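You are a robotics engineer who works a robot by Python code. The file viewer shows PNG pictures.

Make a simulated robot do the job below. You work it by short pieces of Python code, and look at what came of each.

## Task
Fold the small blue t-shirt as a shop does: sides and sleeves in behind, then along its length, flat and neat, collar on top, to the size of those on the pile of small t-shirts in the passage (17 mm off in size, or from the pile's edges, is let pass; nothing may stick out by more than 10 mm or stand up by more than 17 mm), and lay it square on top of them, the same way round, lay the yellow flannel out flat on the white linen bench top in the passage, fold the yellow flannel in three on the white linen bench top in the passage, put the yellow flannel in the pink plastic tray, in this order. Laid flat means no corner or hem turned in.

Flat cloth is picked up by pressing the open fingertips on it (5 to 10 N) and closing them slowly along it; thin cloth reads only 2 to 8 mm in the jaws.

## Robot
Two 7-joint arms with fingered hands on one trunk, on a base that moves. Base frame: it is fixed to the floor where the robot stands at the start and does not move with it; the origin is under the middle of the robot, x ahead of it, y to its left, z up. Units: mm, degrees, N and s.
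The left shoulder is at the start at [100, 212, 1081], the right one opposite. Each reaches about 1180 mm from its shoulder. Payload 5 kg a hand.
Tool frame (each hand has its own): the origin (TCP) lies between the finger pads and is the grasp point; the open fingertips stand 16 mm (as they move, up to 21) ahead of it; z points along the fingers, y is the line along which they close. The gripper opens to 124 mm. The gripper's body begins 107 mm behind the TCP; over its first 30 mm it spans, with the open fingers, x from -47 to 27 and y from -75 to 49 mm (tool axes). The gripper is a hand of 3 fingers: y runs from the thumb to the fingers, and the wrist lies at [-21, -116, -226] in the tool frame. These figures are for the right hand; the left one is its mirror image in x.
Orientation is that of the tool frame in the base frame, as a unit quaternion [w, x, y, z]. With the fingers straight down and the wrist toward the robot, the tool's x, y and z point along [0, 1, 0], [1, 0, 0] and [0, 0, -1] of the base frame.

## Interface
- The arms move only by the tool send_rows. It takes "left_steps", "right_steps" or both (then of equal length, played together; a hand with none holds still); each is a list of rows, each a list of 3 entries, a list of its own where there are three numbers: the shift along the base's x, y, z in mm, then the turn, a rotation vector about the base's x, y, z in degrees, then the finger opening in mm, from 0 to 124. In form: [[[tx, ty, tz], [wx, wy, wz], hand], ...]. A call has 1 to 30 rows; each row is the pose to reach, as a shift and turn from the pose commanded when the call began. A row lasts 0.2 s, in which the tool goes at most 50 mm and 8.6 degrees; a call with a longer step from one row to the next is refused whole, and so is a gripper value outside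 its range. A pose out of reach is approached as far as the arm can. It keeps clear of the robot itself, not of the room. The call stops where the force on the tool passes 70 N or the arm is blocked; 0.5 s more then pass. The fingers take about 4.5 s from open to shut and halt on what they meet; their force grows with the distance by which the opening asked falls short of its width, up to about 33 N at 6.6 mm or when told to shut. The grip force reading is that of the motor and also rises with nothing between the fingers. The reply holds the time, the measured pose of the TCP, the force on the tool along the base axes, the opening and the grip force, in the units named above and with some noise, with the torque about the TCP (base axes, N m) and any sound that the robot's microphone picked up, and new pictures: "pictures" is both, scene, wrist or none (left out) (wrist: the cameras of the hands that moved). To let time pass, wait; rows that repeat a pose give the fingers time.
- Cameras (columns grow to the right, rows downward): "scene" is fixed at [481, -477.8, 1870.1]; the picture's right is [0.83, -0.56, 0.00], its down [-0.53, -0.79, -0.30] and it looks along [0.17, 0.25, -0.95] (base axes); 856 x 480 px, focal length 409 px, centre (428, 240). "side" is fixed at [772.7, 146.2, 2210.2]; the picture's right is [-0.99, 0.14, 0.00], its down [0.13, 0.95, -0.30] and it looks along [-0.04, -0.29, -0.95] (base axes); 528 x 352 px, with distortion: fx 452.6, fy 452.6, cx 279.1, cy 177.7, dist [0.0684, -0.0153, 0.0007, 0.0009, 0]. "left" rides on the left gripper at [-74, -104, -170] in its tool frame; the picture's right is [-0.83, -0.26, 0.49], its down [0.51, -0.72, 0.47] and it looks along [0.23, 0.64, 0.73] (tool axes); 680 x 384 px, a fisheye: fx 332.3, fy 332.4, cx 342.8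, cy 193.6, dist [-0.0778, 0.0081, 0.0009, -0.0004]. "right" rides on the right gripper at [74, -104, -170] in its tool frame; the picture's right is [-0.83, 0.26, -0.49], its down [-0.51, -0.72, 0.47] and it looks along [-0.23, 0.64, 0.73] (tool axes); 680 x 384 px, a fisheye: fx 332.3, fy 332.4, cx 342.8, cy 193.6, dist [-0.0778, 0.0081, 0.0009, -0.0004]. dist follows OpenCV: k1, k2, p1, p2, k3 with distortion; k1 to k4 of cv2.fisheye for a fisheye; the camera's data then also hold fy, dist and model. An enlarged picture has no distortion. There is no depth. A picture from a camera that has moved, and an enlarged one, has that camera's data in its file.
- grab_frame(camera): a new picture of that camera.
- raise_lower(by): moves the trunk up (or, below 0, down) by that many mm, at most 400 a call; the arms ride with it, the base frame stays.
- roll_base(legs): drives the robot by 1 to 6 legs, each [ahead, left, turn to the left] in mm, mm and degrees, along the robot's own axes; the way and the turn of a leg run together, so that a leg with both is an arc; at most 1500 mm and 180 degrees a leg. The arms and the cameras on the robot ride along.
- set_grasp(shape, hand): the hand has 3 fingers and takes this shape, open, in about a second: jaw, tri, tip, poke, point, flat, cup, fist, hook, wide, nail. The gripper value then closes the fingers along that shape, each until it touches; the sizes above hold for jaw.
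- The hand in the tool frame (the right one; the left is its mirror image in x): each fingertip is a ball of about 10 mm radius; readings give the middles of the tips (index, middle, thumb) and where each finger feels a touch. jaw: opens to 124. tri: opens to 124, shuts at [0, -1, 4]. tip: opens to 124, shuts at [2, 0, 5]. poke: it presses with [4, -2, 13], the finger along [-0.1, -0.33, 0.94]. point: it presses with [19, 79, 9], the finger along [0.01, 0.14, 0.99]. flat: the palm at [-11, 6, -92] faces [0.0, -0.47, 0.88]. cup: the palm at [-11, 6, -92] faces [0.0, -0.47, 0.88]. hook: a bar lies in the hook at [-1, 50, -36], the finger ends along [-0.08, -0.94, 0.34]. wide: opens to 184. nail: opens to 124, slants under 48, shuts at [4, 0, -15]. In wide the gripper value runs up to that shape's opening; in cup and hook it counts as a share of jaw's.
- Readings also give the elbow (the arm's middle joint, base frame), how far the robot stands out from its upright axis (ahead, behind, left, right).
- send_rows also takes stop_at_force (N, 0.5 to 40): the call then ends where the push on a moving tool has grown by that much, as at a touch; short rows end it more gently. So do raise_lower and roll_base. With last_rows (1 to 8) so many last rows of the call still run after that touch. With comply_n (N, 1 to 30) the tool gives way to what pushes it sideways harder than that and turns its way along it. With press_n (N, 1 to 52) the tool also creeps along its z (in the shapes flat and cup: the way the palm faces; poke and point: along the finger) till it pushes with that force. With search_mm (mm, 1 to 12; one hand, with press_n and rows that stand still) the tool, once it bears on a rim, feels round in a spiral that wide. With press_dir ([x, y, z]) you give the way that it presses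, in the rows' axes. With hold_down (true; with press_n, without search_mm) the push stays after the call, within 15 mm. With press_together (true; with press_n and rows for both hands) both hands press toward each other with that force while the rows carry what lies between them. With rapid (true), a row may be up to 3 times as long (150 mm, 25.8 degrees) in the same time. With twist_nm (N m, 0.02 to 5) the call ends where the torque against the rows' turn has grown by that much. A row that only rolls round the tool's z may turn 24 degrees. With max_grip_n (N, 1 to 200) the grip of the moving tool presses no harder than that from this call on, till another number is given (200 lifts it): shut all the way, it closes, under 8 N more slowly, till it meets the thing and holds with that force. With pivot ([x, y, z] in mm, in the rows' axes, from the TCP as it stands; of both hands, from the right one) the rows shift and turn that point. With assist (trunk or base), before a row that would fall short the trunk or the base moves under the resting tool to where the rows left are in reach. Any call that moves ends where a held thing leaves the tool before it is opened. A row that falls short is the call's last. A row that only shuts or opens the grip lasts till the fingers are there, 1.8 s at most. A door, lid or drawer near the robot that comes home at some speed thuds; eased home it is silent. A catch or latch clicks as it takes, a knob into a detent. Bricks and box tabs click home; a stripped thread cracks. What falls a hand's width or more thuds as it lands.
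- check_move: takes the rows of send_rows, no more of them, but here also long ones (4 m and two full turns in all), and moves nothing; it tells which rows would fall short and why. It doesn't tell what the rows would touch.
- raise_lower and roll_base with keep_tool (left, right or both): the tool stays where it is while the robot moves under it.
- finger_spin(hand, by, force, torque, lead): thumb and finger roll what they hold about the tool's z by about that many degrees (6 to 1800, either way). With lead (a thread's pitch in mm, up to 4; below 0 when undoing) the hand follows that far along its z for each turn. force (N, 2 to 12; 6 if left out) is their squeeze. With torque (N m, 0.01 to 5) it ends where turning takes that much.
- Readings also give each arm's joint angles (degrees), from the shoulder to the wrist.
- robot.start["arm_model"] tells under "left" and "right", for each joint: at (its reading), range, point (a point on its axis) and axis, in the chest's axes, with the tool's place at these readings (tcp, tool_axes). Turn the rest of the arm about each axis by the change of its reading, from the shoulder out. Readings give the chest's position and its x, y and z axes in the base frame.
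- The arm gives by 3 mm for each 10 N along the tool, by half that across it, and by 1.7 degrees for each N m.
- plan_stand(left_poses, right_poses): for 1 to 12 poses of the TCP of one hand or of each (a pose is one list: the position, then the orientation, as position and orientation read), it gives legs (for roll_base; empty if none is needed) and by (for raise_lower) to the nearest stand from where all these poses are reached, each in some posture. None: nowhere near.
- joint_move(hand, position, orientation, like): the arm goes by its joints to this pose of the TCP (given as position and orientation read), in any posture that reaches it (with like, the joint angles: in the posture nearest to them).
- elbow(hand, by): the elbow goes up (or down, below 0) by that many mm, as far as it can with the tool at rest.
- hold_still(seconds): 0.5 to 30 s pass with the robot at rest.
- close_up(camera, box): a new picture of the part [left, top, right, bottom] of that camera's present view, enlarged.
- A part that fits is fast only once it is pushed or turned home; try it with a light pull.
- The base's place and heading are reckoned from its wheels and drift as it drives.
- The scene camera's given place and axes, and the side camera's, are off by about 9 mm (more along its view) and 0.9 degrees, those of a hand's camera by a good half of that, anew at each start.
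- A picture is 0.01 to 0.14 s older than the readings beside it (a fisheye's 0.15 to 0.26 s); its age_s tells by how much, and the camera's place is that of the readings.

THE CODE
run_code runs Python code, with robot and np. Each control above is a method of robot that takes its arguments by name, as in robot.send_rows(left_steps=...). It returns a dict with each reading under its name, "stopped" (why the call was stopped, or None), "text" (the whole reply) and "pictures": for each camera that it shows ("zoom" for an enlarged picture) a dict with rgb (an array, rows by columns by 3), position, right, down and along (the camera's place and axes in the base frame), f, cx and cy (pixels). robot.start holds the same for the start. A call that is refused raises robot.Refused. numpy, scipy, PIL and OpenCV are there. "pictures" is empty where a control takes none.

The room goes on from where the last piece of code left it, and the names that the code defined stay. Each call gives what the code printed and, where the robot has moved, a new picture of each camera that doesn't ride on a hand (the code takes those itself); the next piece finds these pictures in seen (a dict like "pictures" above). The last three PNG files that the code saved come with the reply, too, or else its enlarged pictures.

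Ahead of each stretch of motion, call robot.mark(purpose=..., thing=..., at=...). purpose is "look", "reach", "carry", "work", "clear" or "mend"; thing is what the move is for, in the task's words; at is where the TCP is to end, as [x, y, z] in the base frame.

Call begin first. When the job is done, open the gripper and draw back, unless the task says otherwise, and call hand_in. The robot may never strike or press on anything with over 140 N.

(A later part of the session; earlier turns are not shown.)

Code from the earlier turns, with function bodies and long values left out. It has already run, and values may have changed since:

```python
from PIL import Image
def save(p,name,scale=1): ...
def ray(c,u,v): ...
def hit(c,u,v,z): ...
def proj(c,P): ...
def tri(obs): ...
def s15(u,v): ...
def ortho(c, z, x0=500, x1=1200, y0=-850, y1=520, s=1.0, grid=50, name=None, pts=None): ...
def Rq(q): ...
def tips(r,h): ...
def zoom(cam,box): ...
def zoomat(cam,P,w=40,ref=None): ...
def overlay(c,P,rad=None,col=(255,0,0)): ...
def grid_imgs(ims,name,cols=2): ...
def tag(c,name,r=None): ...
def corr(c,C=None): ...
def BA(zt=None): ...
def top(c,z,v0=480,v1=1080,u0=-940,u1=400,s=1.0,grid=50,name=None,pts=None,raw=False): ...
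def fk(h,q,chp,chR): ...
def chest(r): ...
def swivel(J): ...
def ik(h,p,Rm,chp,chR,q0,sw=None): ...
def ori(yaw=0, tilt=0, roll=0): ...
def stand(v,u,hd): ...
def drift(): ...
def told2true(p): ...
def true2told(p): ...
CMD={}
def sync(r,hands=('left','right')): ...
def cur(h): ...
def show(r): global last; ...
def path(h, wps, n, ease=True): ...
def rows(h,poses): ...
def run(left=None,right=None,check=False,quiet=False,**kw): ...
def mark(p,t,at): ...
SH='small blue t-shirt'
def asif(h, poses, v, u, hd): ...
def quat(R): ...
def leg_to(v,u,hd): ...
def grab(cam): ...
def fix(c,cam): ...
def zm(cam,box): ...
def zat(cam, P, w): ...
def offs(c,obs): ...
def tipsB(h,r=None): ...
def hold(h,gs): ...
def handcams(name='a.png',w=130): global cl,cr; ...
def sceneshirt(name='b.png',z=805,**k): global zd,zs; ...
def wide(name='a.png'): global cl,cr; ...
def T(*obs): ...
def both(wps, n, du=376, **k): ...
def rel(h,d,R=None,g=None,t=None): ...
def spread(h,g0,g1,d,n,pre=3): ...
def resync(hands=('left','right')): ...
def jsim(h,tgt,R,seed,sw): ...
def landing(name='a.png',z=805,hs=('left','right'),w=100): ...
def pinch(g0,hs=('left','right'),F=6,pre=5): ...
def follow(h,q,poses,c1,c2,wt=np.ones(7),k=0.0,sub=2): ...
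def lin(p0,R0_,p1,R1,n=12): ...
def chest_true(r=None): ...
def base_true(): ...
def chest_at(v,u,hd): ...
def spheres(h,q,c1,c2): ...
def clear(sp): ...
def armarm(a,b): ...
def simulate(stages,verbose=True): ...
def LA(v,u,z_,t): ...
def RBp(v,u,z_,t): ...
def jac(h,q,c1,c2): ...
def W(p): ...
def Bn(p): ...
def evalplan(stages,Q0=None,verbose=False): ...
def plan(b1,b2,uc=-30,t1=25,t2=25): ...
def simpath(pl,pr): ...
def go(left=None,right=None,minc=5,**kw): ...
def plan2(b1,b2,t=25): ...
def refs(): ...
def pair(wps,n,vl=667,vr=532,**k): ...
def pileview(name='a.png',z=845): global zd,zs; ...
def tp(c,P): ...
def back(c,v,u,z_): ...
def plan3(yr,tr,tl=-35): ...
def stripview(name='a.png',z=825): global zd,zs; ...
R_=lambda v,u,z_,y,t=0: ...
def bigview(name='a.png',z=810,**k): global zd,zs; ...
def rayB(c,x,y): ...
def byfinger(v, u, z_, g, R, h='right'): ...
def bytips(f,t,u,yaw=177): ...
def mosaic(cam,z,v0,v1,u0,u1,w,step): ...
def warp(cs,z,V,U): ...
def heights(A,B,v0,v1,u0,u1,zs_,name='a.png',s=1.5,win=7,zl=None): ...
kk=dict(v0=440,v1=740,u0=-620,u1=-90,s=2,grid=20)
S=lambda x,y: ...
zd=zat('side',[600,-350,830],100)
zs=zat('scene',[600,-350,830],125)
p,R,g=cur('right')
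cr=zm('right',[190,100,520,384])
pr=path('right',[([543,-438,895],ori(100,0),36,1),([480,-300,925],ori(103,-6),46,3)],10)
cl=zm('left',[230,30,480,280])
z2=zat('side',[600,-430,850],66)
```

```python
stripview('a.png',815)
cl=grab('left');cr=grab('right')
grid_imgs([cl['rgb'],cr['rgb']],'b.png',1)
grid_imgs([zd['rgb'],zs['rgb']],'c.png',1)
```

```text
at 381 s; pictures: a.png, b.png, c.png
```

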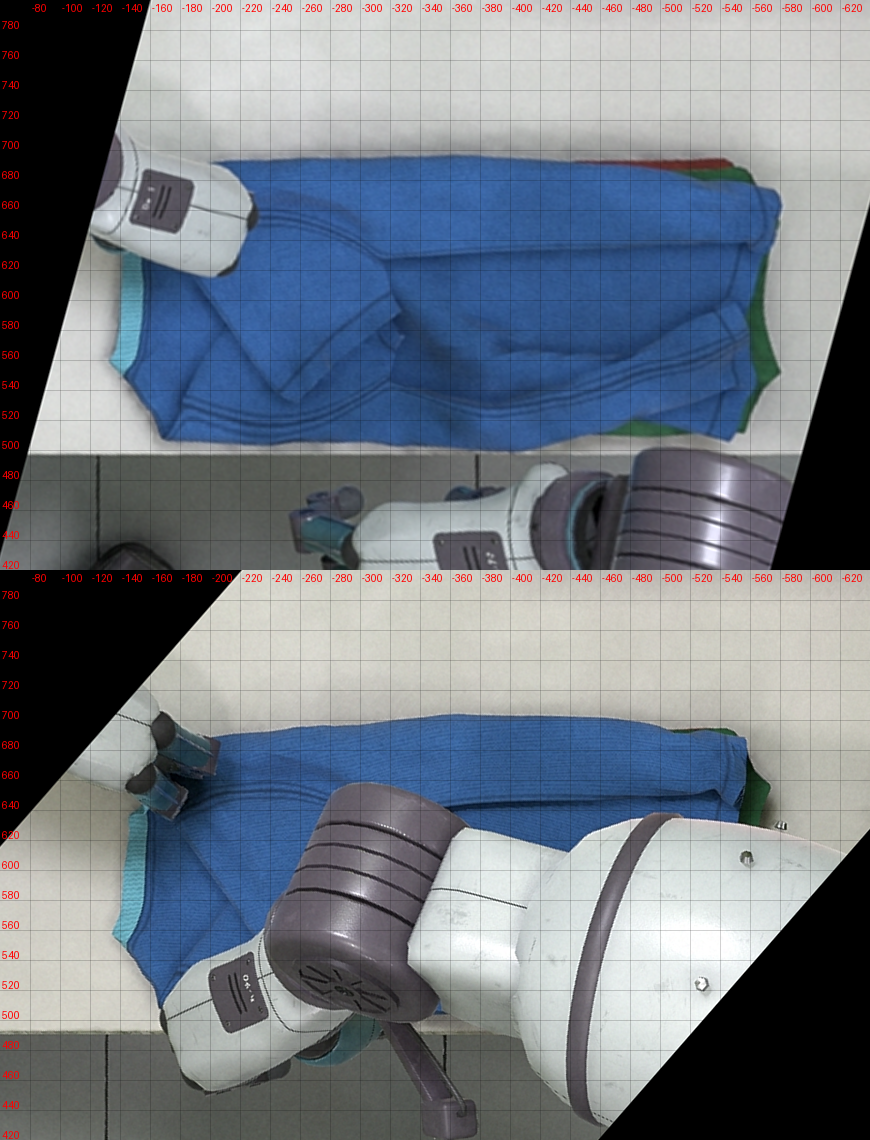

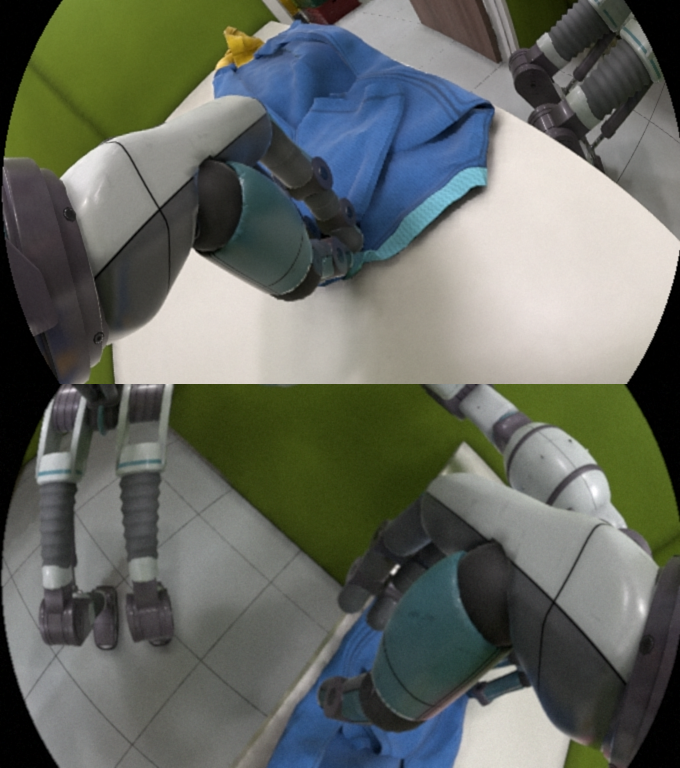

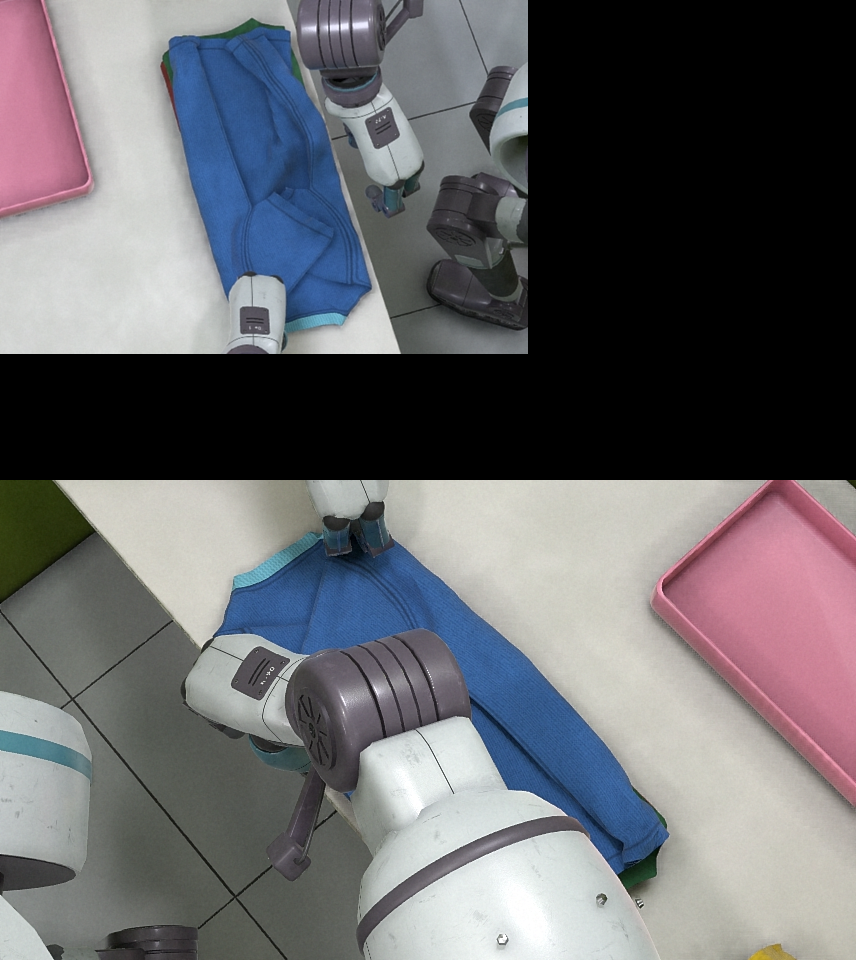

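```python
mark('reach',SH,[526,-170,822])
pr=path('right',[([515,-200,875],ori(104,-7),46),([526,-170,834],ori(105,-8),46)],7)
r=go(right=pr)
print(tipsB('right'),tipsB('left'))
landing('a.png',812,hs=('right','left'),w=80)
zd=zat('side',[580,-190,815],60);zs=zat('scene',[580,-190,815],80)
grid_imgs([zd['rgb'],zs['rgb']],'b.png',1)
```

```text
sim right [142 -18 -99 104 118 -48 -34] err 0 (77, 'elbow/Rwall')
sim arm-arm (50, 'knuck/palm')
t 383.1 stopped None
  left [ 659.2 -164.   817.2] F [ 0.1 -0.6  6.8] w 0.0 g 32.9 elb [393. 249. 933.] sw 72 [-20  55  65 129 112 -81 -56]
  right [ 526.  -169.6  833.9] F [-0.4  0.3 -0.7] w 45.8 g 0.0 elb [ 464. -673. 1106.] sw -95 [130 -17 -93 104 106 -60 -28]
   {"right joints allow a turn about the tool's z of": [70.0, -30.0]}
[[ 508.72526578 -141.31726895  824.44797562]
 [ 532.20487347 -134.67788339  823.6501145 ]
 [ 534.97422784 -200.91325986  835.50825857]] [[ 644.25636595 -166.78237751  813.465239  ]
 [ 672.64506509 -172.84674827  814.08585837]
 [ 657.71437174 -162.34289728  817.60203673]]
at 383 s; pictures: scene, side, a.png, b.png
```

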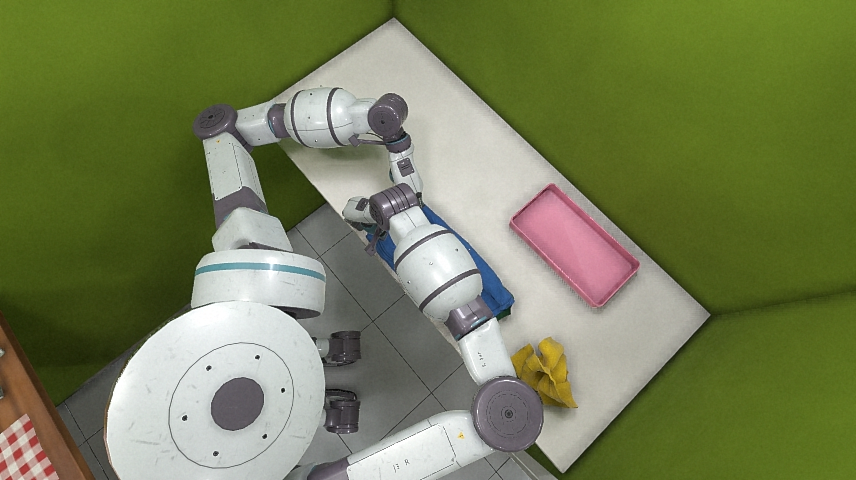

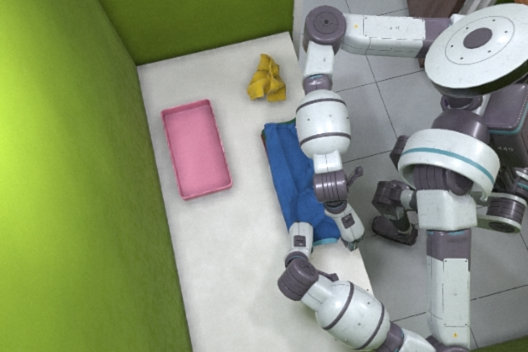

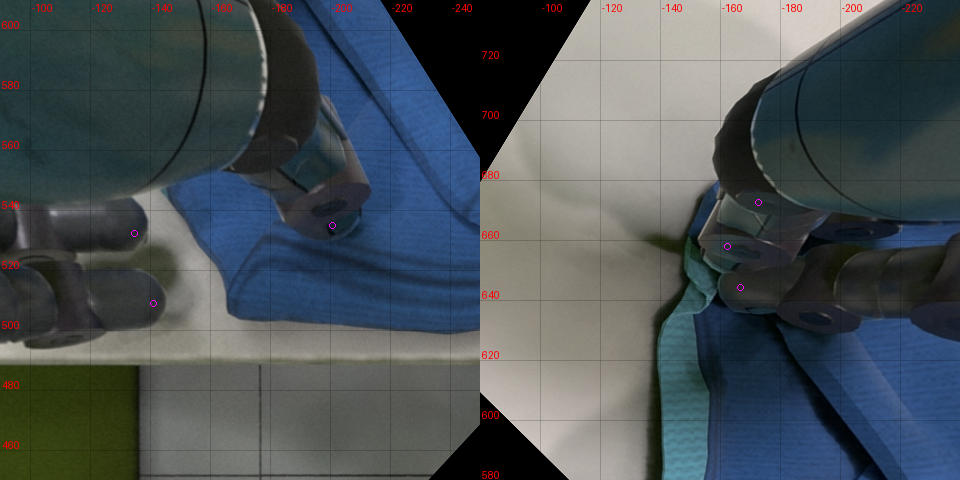

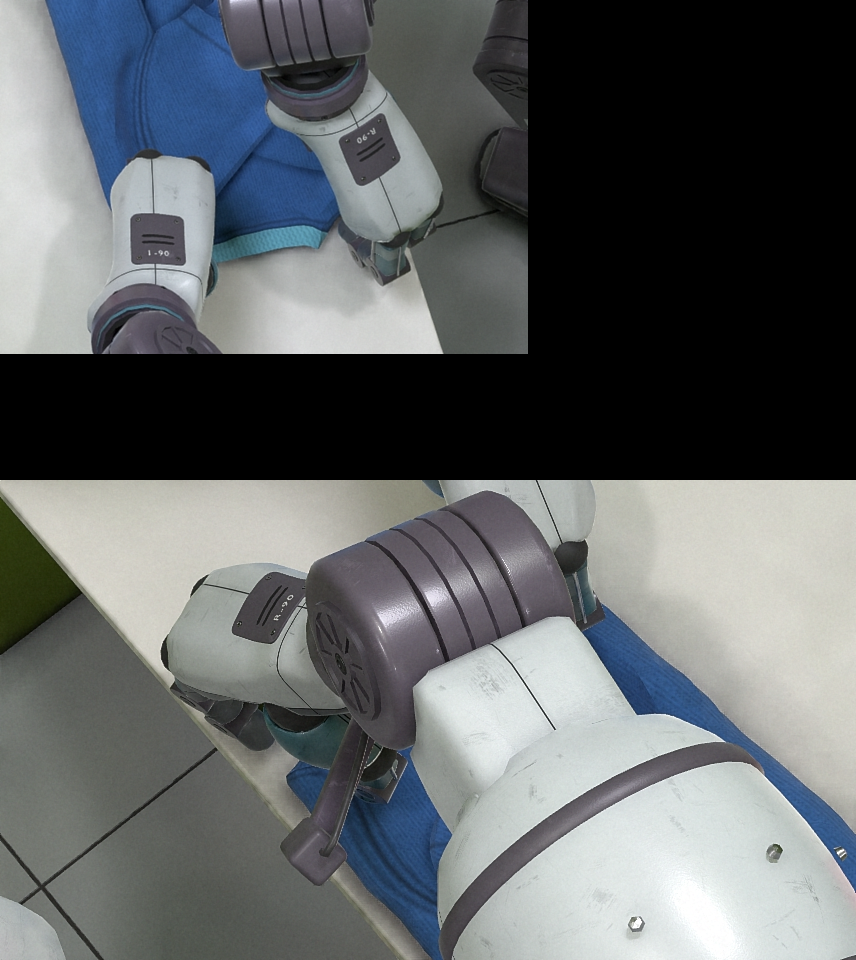

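```python
mark('reach',SH,[530,-188,818])
r=go(right=path('right',[([527,-172,819],ori(105,-4),46)],3))
p,R,g=cur('right')
d=-np.array([np.cos(np.radians(105)),np.sin(np.radians(105)),0])
gs=[46]*4+list(np.arange(42,9,-4))+[5,0,0]
ps=[(p+d*17*(46-x)/46,R,x) for x in gs]
r=run(right=ps,press_n=8); CMD['right'][2]=0.
print(tipsB('right'))
landing('a.png',812,hs=('right','left'),w=80)
zd=zat('side',[580,-190,815],60);zs=zat('scene',[580,-190,815],80)
grid_imgs([zd['rgb'],grab('left')['rgb']],'b.png',1)
```

```text
sim right [126 -15 -94 105 105 -57 -31] err 0 (74, 'knuck/bench')
sim arm-arm (43, 'knuck/palm')
t 384.1 stopped None
  left [ 659.2 -164.1  817.1] F [-0.4 -0.6  8.6] w 0.0 g 33.6 elb [393. 249. 933.] sw 72 [-20  55  65 129 112 -81 -56]
  right [ 527.7 -172.3  819.1] F [-1.   0.2 -0.6] w 45.8 g 0.0 elb [ 457. -689. 1055.] sw -88 [123 -14 -92 104 103 -61 -30]
   {"right joints allow a turn about the tool's z of": [70.0, -40.0]}
t 387.8 stopped None
  left [ 658.9 -164.2  817.2] F [ 0.7 -0.1  7.9] w 0.0 g 33.0 elb [393. 249. 933.] sw 72 [-20  55  65 129 112 -81 -56]
  right [ 529.9 -188.2  814.7] F [-2.2  1.6  9. ] w 7.0 g 32.8 elb [ 452. -703. 1049.] sw -88 [122 -13 -92 105 103 -61 -32]
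   {'right_touch': [[15.8, 12.6, 15.2], None, None], "right joints allow a turn about the tool's z of": [80.0, -40.0]}
[[ 515.88223401 -178.95175552  809.72903618]
 [ 542.24015036 -174.89926544  811.35924153]
 [ 530.34167299 -193.67143793  814.86377808]]
at 388 s; pictures: scene, side, a.png, b.png
```

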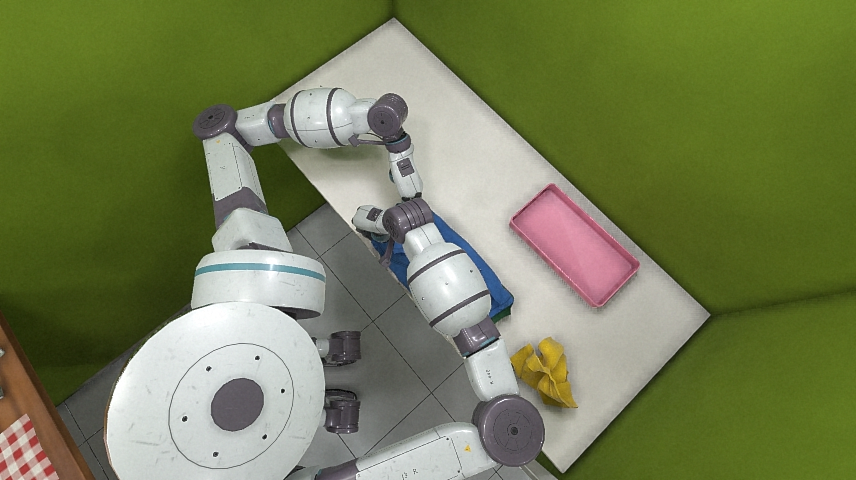

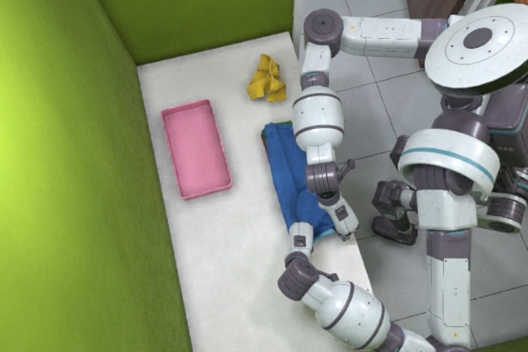

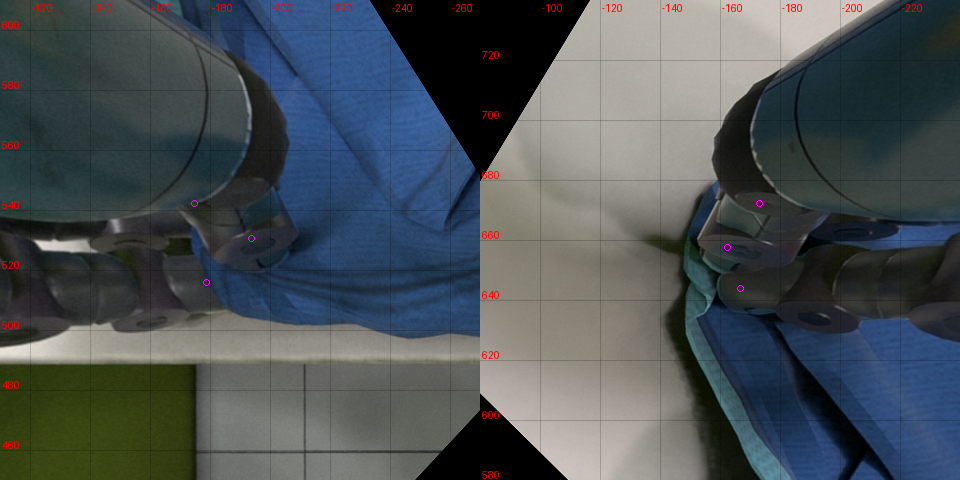

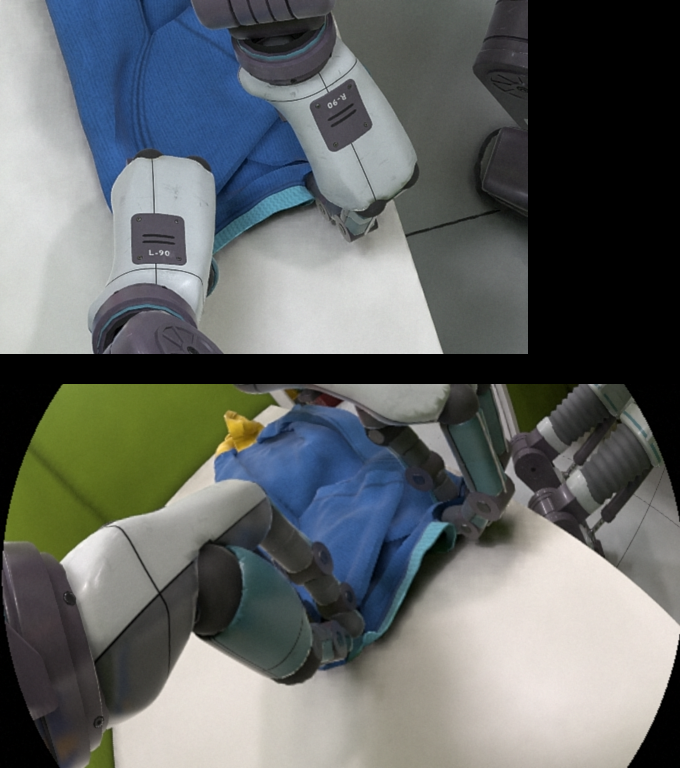

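```python
mark('work',SH,[600,-260,925])
pl=path('left',[([661,-180,860],ori(-100,5),0),([665,-245,925],ori(-92,5),0)],8)
pr=path('right',[([529,-200,856],ori(100,-5),0),([528,-262,915],ori(92,-7),0)],8)
r=go(left=pl,right=pr)
cl=grab('left');cr=grab('right')
zd=zat('side',[600,-300,850],90);zs=zat('scene',[600,-300,850],120)
grid_imgs([cl['rgb'],cr['rgb']],'a.png',1)
grid_imgs([zd['rgb'],zs['rgb']],'b.png',1)
```

```text
sim left [-18  66  73 135 112 -75 -28] err 0 (46, 'elbow/Lwall')
sim right [131  -4 -85 112 105 -64 -17] err 0 (76, 'elbow/Rwall')
sim arm-arm (44, 'knuck/palm')
t 390.0 stopped None
  left [ 665.5 -245.1  922.4] F [-0.2 -0.1 -0.1] w 0.0 g 32.9 elb [469. 236. 975.] sw 70 [-18  66  73 135 111 -74 -28]
  right [ 529.9 -262.8  911.3] F [-0.5  0.2 -1.4] w 1.3 g 33.3 elb [ 413. -768. 1151.] sw -95 [135  -4 -87 112 108 -61 -18]
   {"left joints allow a turn about the tool's z of": [170.0, -30.0], "right joints allow a turn about the tool's z of": [40.0, -90.0]}
at 390 s; pictures: scene, side, a.png, b.png
```

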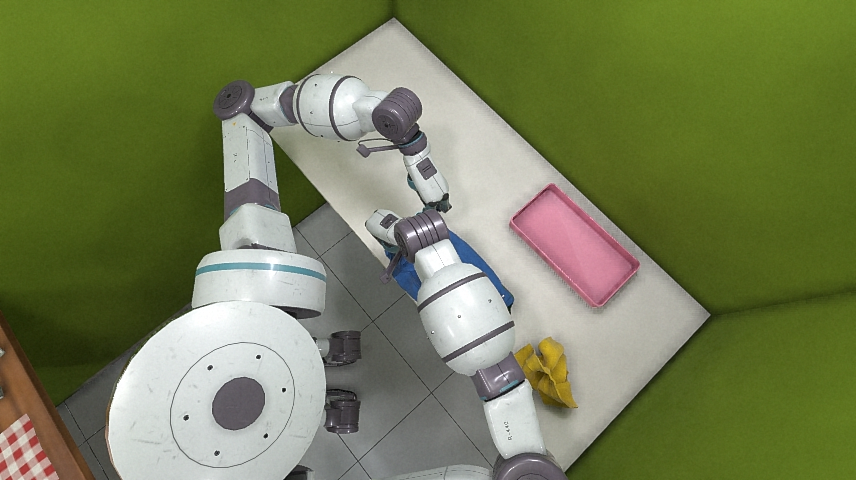

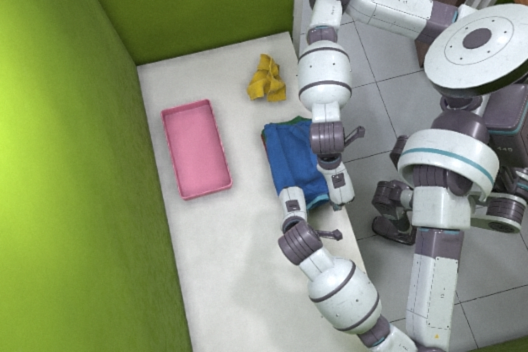

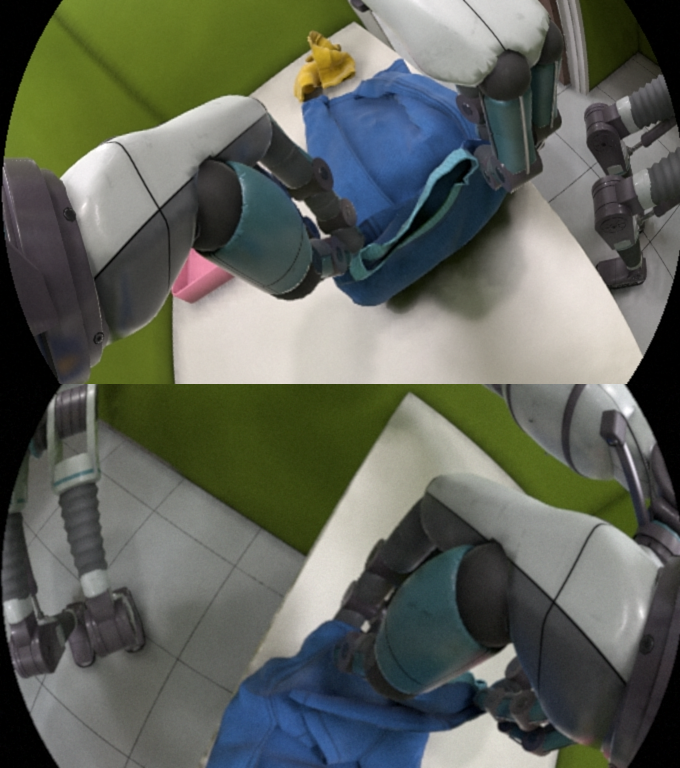

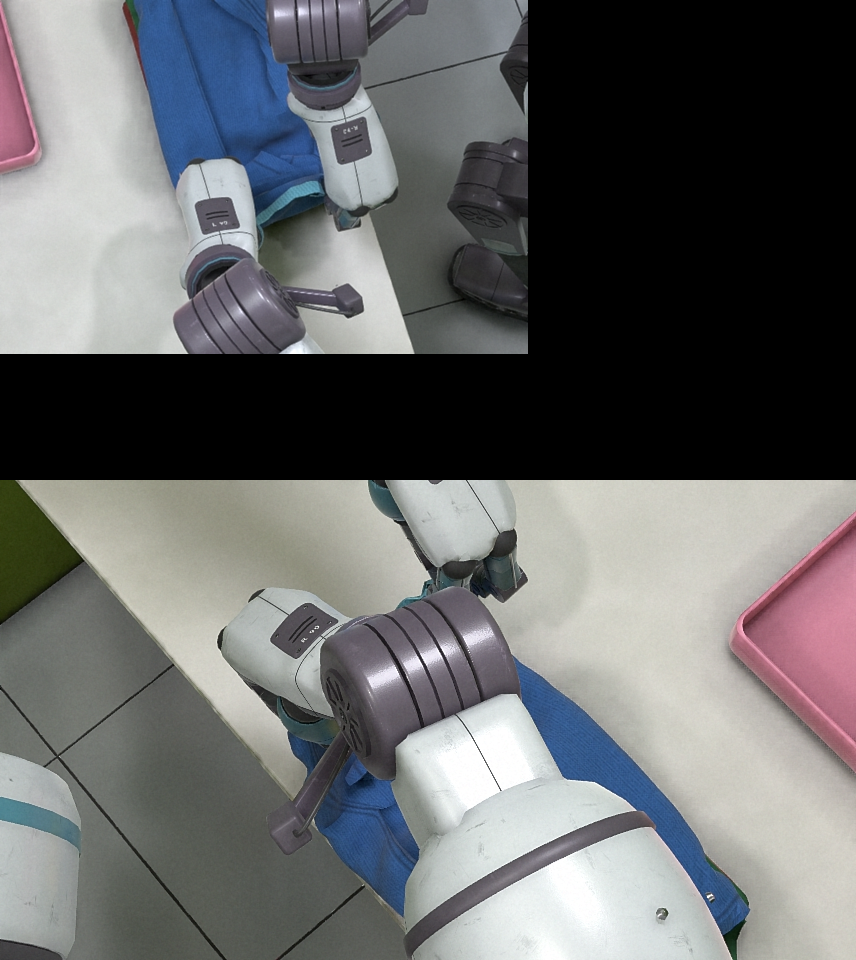

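```python
pileview('a.png',842)
c=zm('left',[280,20,560,320])
Image.fromarray(c['rgb']).save('b.png')
```

```text
at 390 s; pictures: a.png, b.png
```

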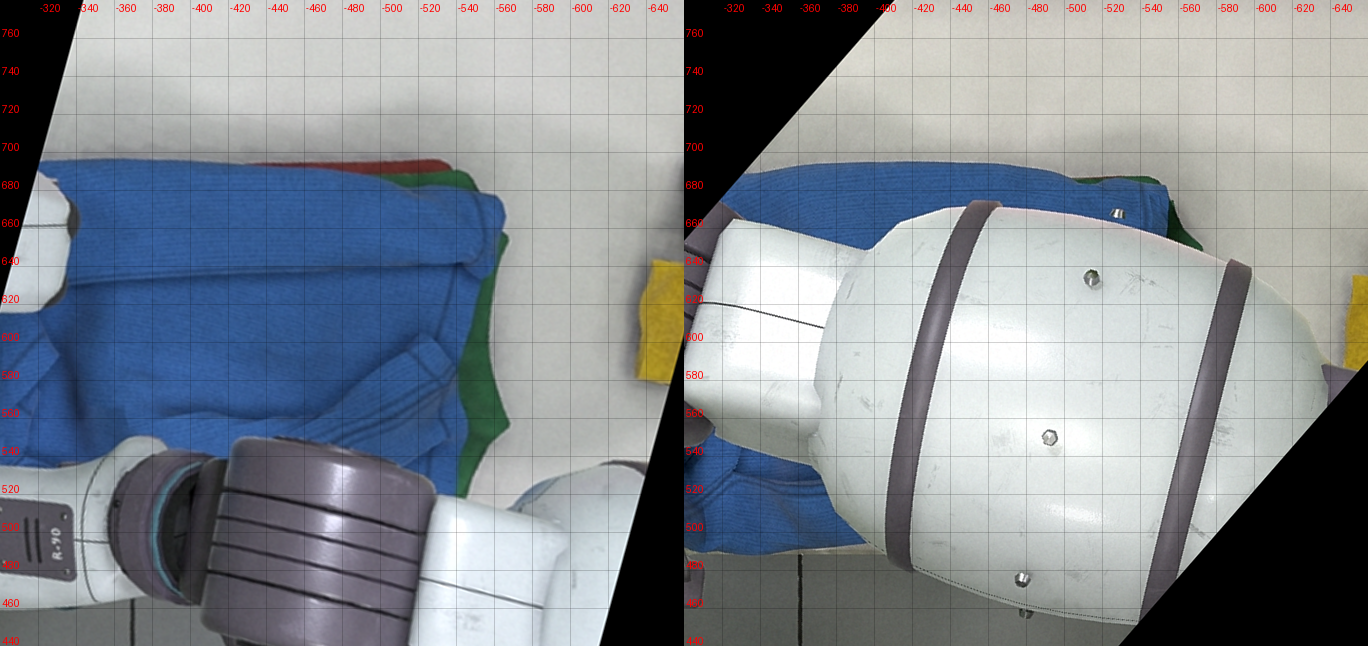

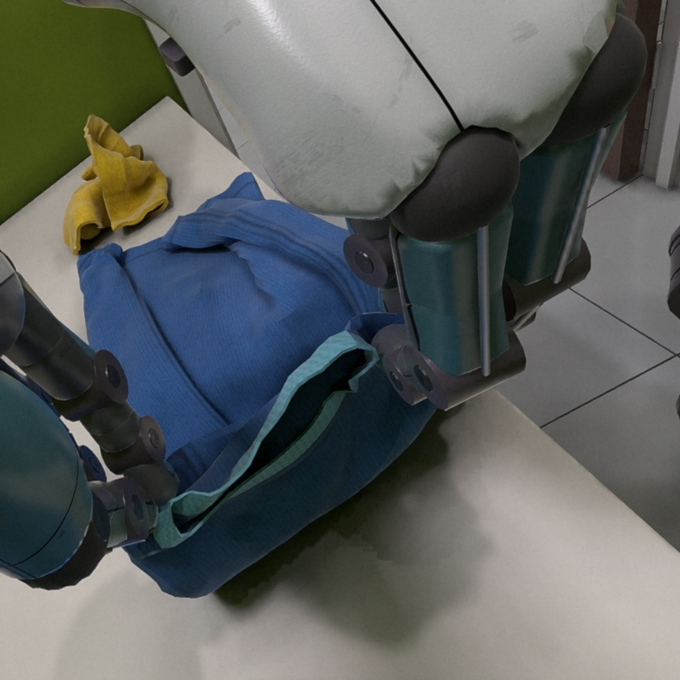

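```python
mark('work',SH,[600,-520,900])
pl=path('left',[([667,-390,962],ori(-90,-4),0),([669,-520,908],ori(-90,-15),0)],12)
pr=path('right',[([532,-388,950],ori(88,-6),0),([535,-506,902],ori(85,-3),0)],12)
r=go(left=pl,right=pr)
cl=grab('left');cr=grab('right')
pileview('a.png',850)
grid_imgs([cl['rgb'],cr['rgb']],'b.png',1)
grid_imgs([zd['rgb'],zs['rgb']],'c.png',1)
```

```text
sim left [-26 118  67 124  98 -63   9] err 0 (65, 'elbow/Lwall')
sim right [127  25 -84 116 113 -67 -36] err 0 (37, 'barrel/Rwall')
sim arm-arm (44, 'cam/palm')
t 393.3 stopped None
  left [ 668.9 -519.9  906.9] F [0.2 0.5 0. ] w 0.0 g 32.9 elb [ 718.  -25. 1187.] sw 100 [-25 118  67 124  99 -63   9]
  right [ 535.3 -506.7  902. ] F [-0.8  0.4 -0.6] w 1.3 g 33.3 elb [ 248. -935. 1094.] sw -87 [128  25 -84 116 113 -67 -36]
   {"left joints allow a turn about the tool's z of": [150.0, -40.0], "right joints allow a turn about the tool's z of": [180.0, -50.0]}
at 394 s; pictures: scene, side, a.png, b.png, c.png
```

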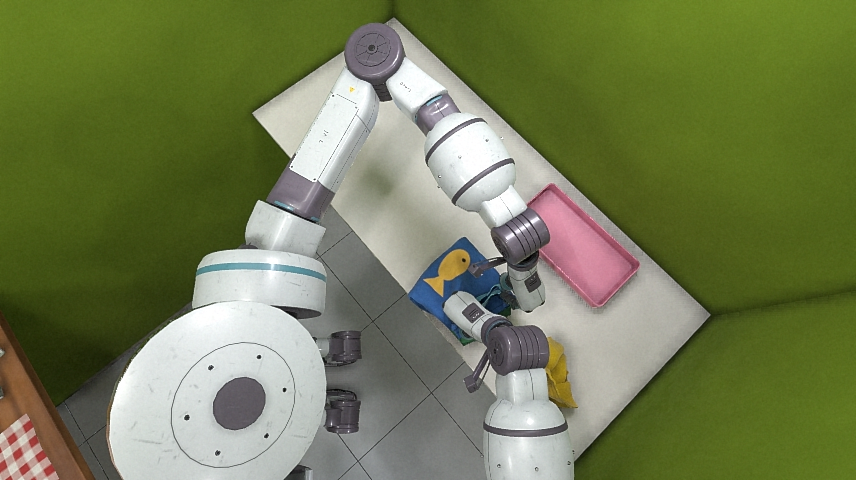

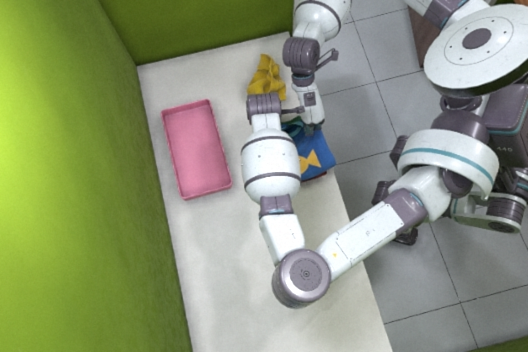

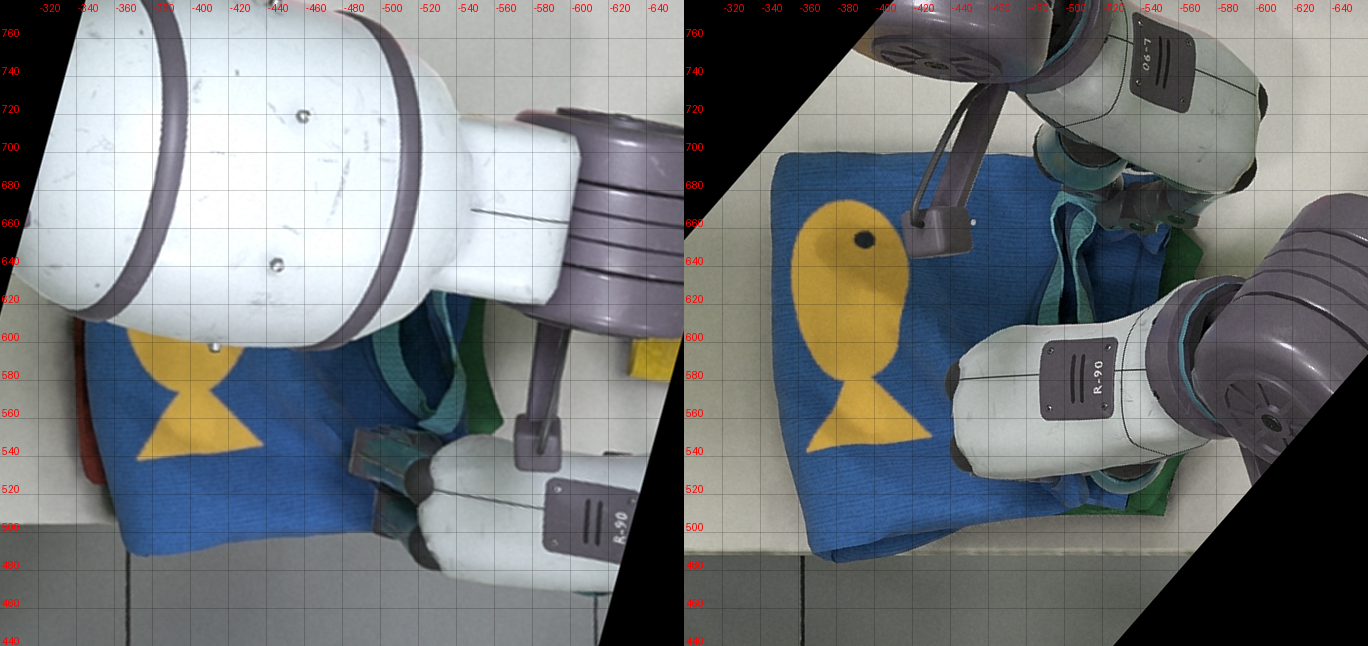

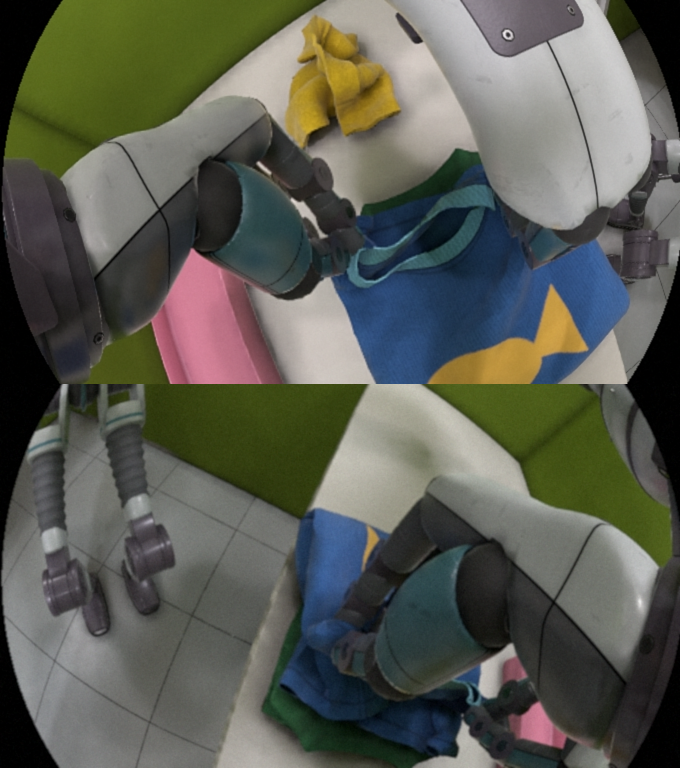

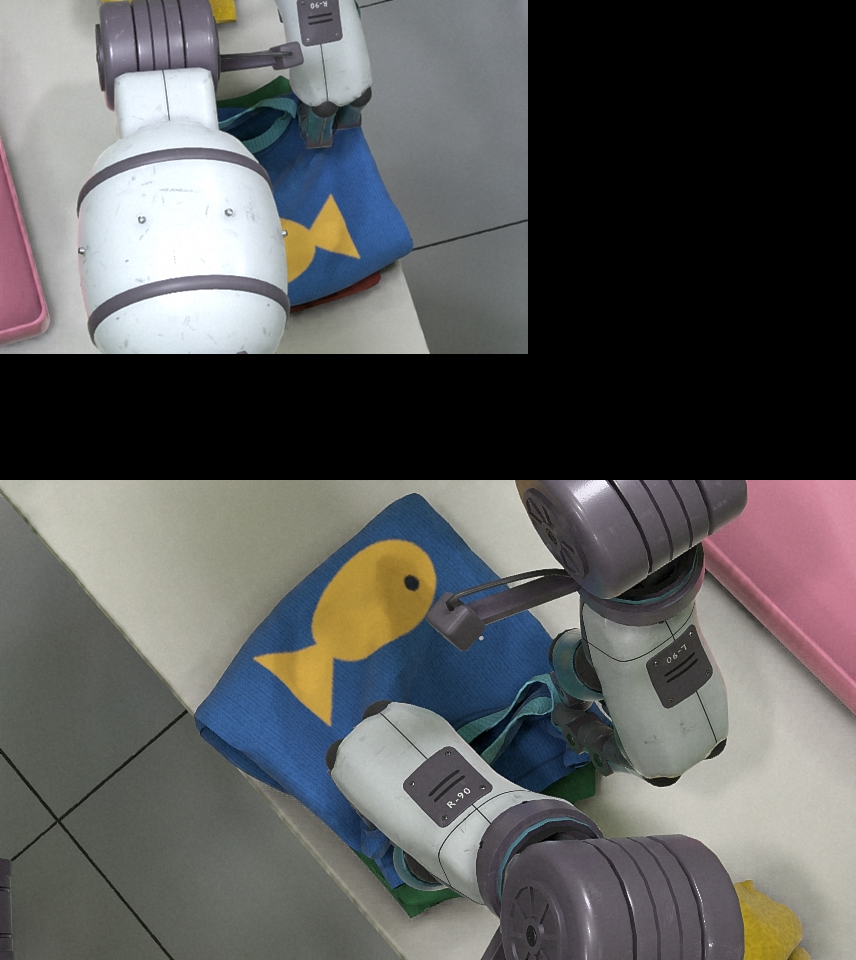

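```python
z1=zat('scene',[510,-390,850],40);z2=zat('side',[510,-390,850],30)
z3=zat('right',[500,-390,850],70);z4=zat('left',[500,-390,850],70)
grid_imgs([z1['rgb'],z2['rgb']],'a.png',1)
grid_imgs([z3['rgb'],z4['rgb']],'b.png',2)
k2=dict(v0=460,v1=600,u0=-480,u1=-320,s=3,grid=10)
grid_imgs([top(z,zz,**k2) for zz in (845,865) for z in (z1,z2,z3,z4)],'c.png',4)
print([z['rgb'].shape for z in (z1,z2,z3,z4)])
```

```text
[(480, 856, 3), (354, 528, 3), (680, 680, 3), (680, 680, 3)]
at 397 s; pictures: a.png, b.png, c.png
```

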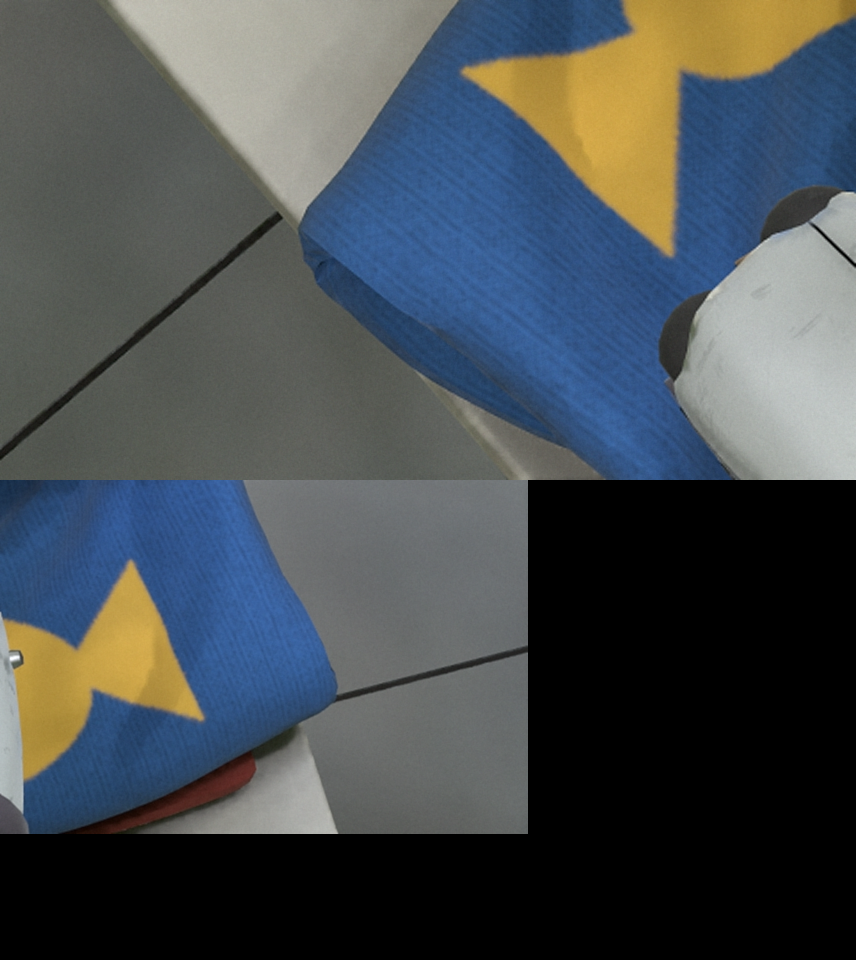

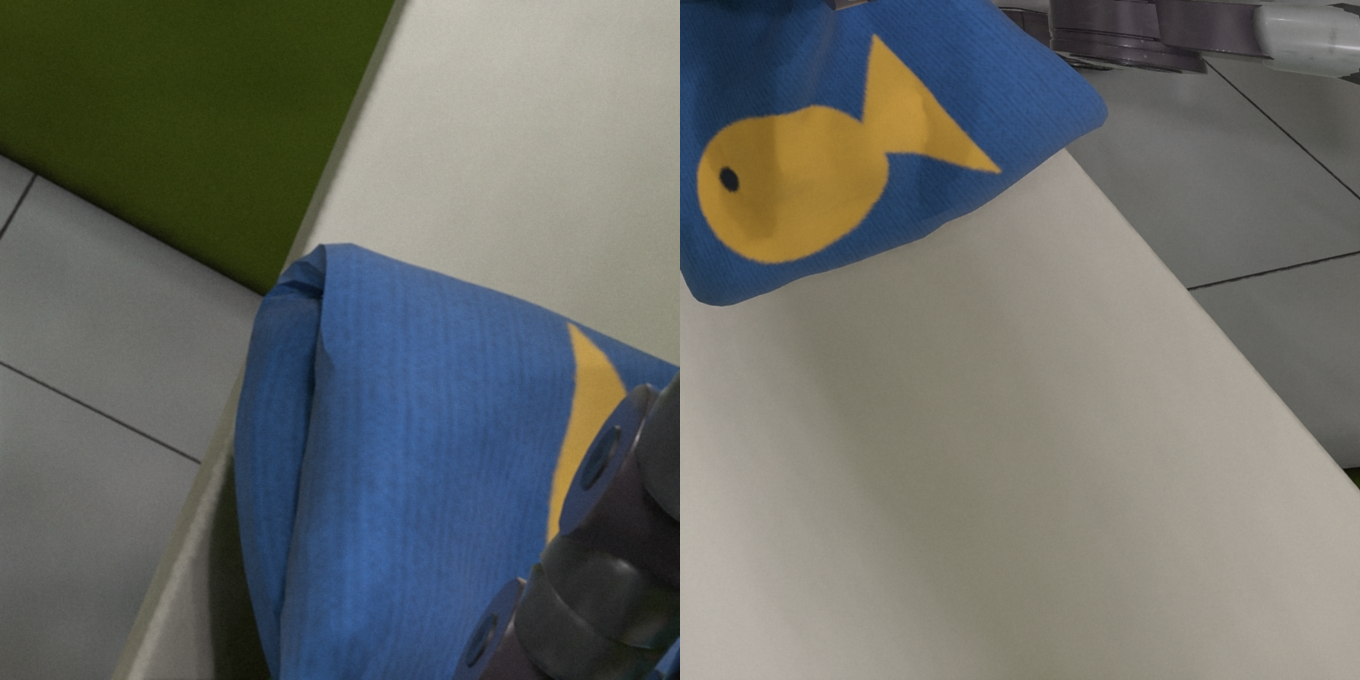

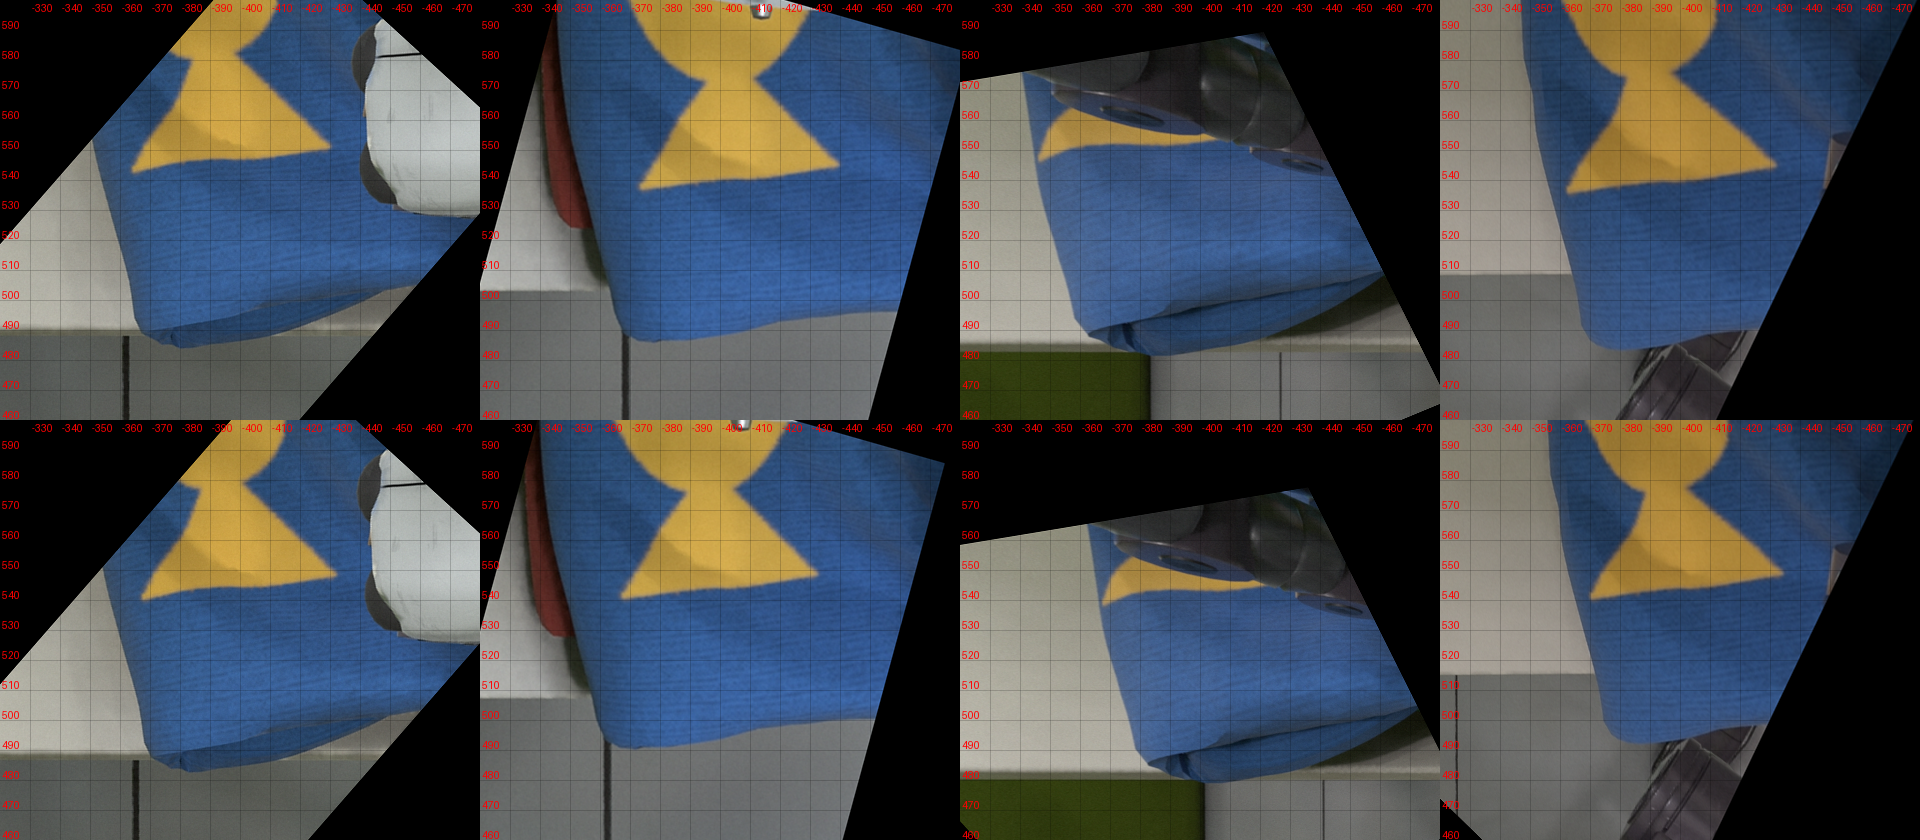

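```python
mark('mend',SH,[595,-180,824])
pl=path('left',[([667,-390,958],ori(-90,-4),0),([664,-250,915],ori(-92,5),0),([661,-190,858],ori(-100,5),0),([660,-162,826],ori(-105,5),0)],19)
pr=path('right',[([532,-388,946],ori(88,-6),0),([529,-266,905],ori(92,-7),0),([529,-208,852],ori(100,-5),0),([529,-182,822],ori(105,-4),0)],19)
r=go(left=pl,right=pr)
stripview('a.png',825)
cl=grab('left');cr=grab('right')
grid_imgs([cl['rgb'],cr['rgb']],'b.png',1)
```

```text
sim left [-20  55  66 129 114 -82 -56] err 0 (46, 'elbow/Lwall')
sim right [126 -13 -93 105 105 -58 -31] err 0 (43, 'barrel/Rwall')
sim arm-arm (43, 'knuck/palm')
t 401.7 stopped None
  left [ 660.1 -161.2  826.3] F [-0.6  0.3  0.6] w 0.0 g 33.2 elb [397. 250. 936.] sw 72 [-20  56  66 129 114 -82 -56]
  right [ 528.7 -180.3  821.6] F [-0.4  0.1 -0.7] w 1.3 g 33.3 elb [ 456. -696. 1075.] sw -91 [126 -14 -93 105 105 -59 -31]
   {"left joints allow a turn about the tool's z of": [110.0, -50.0], "right joints allow a turn about the tool's z of": [70.0, -40.0]}
at 402 s; pictures: scene, side, a.png, b.png
```

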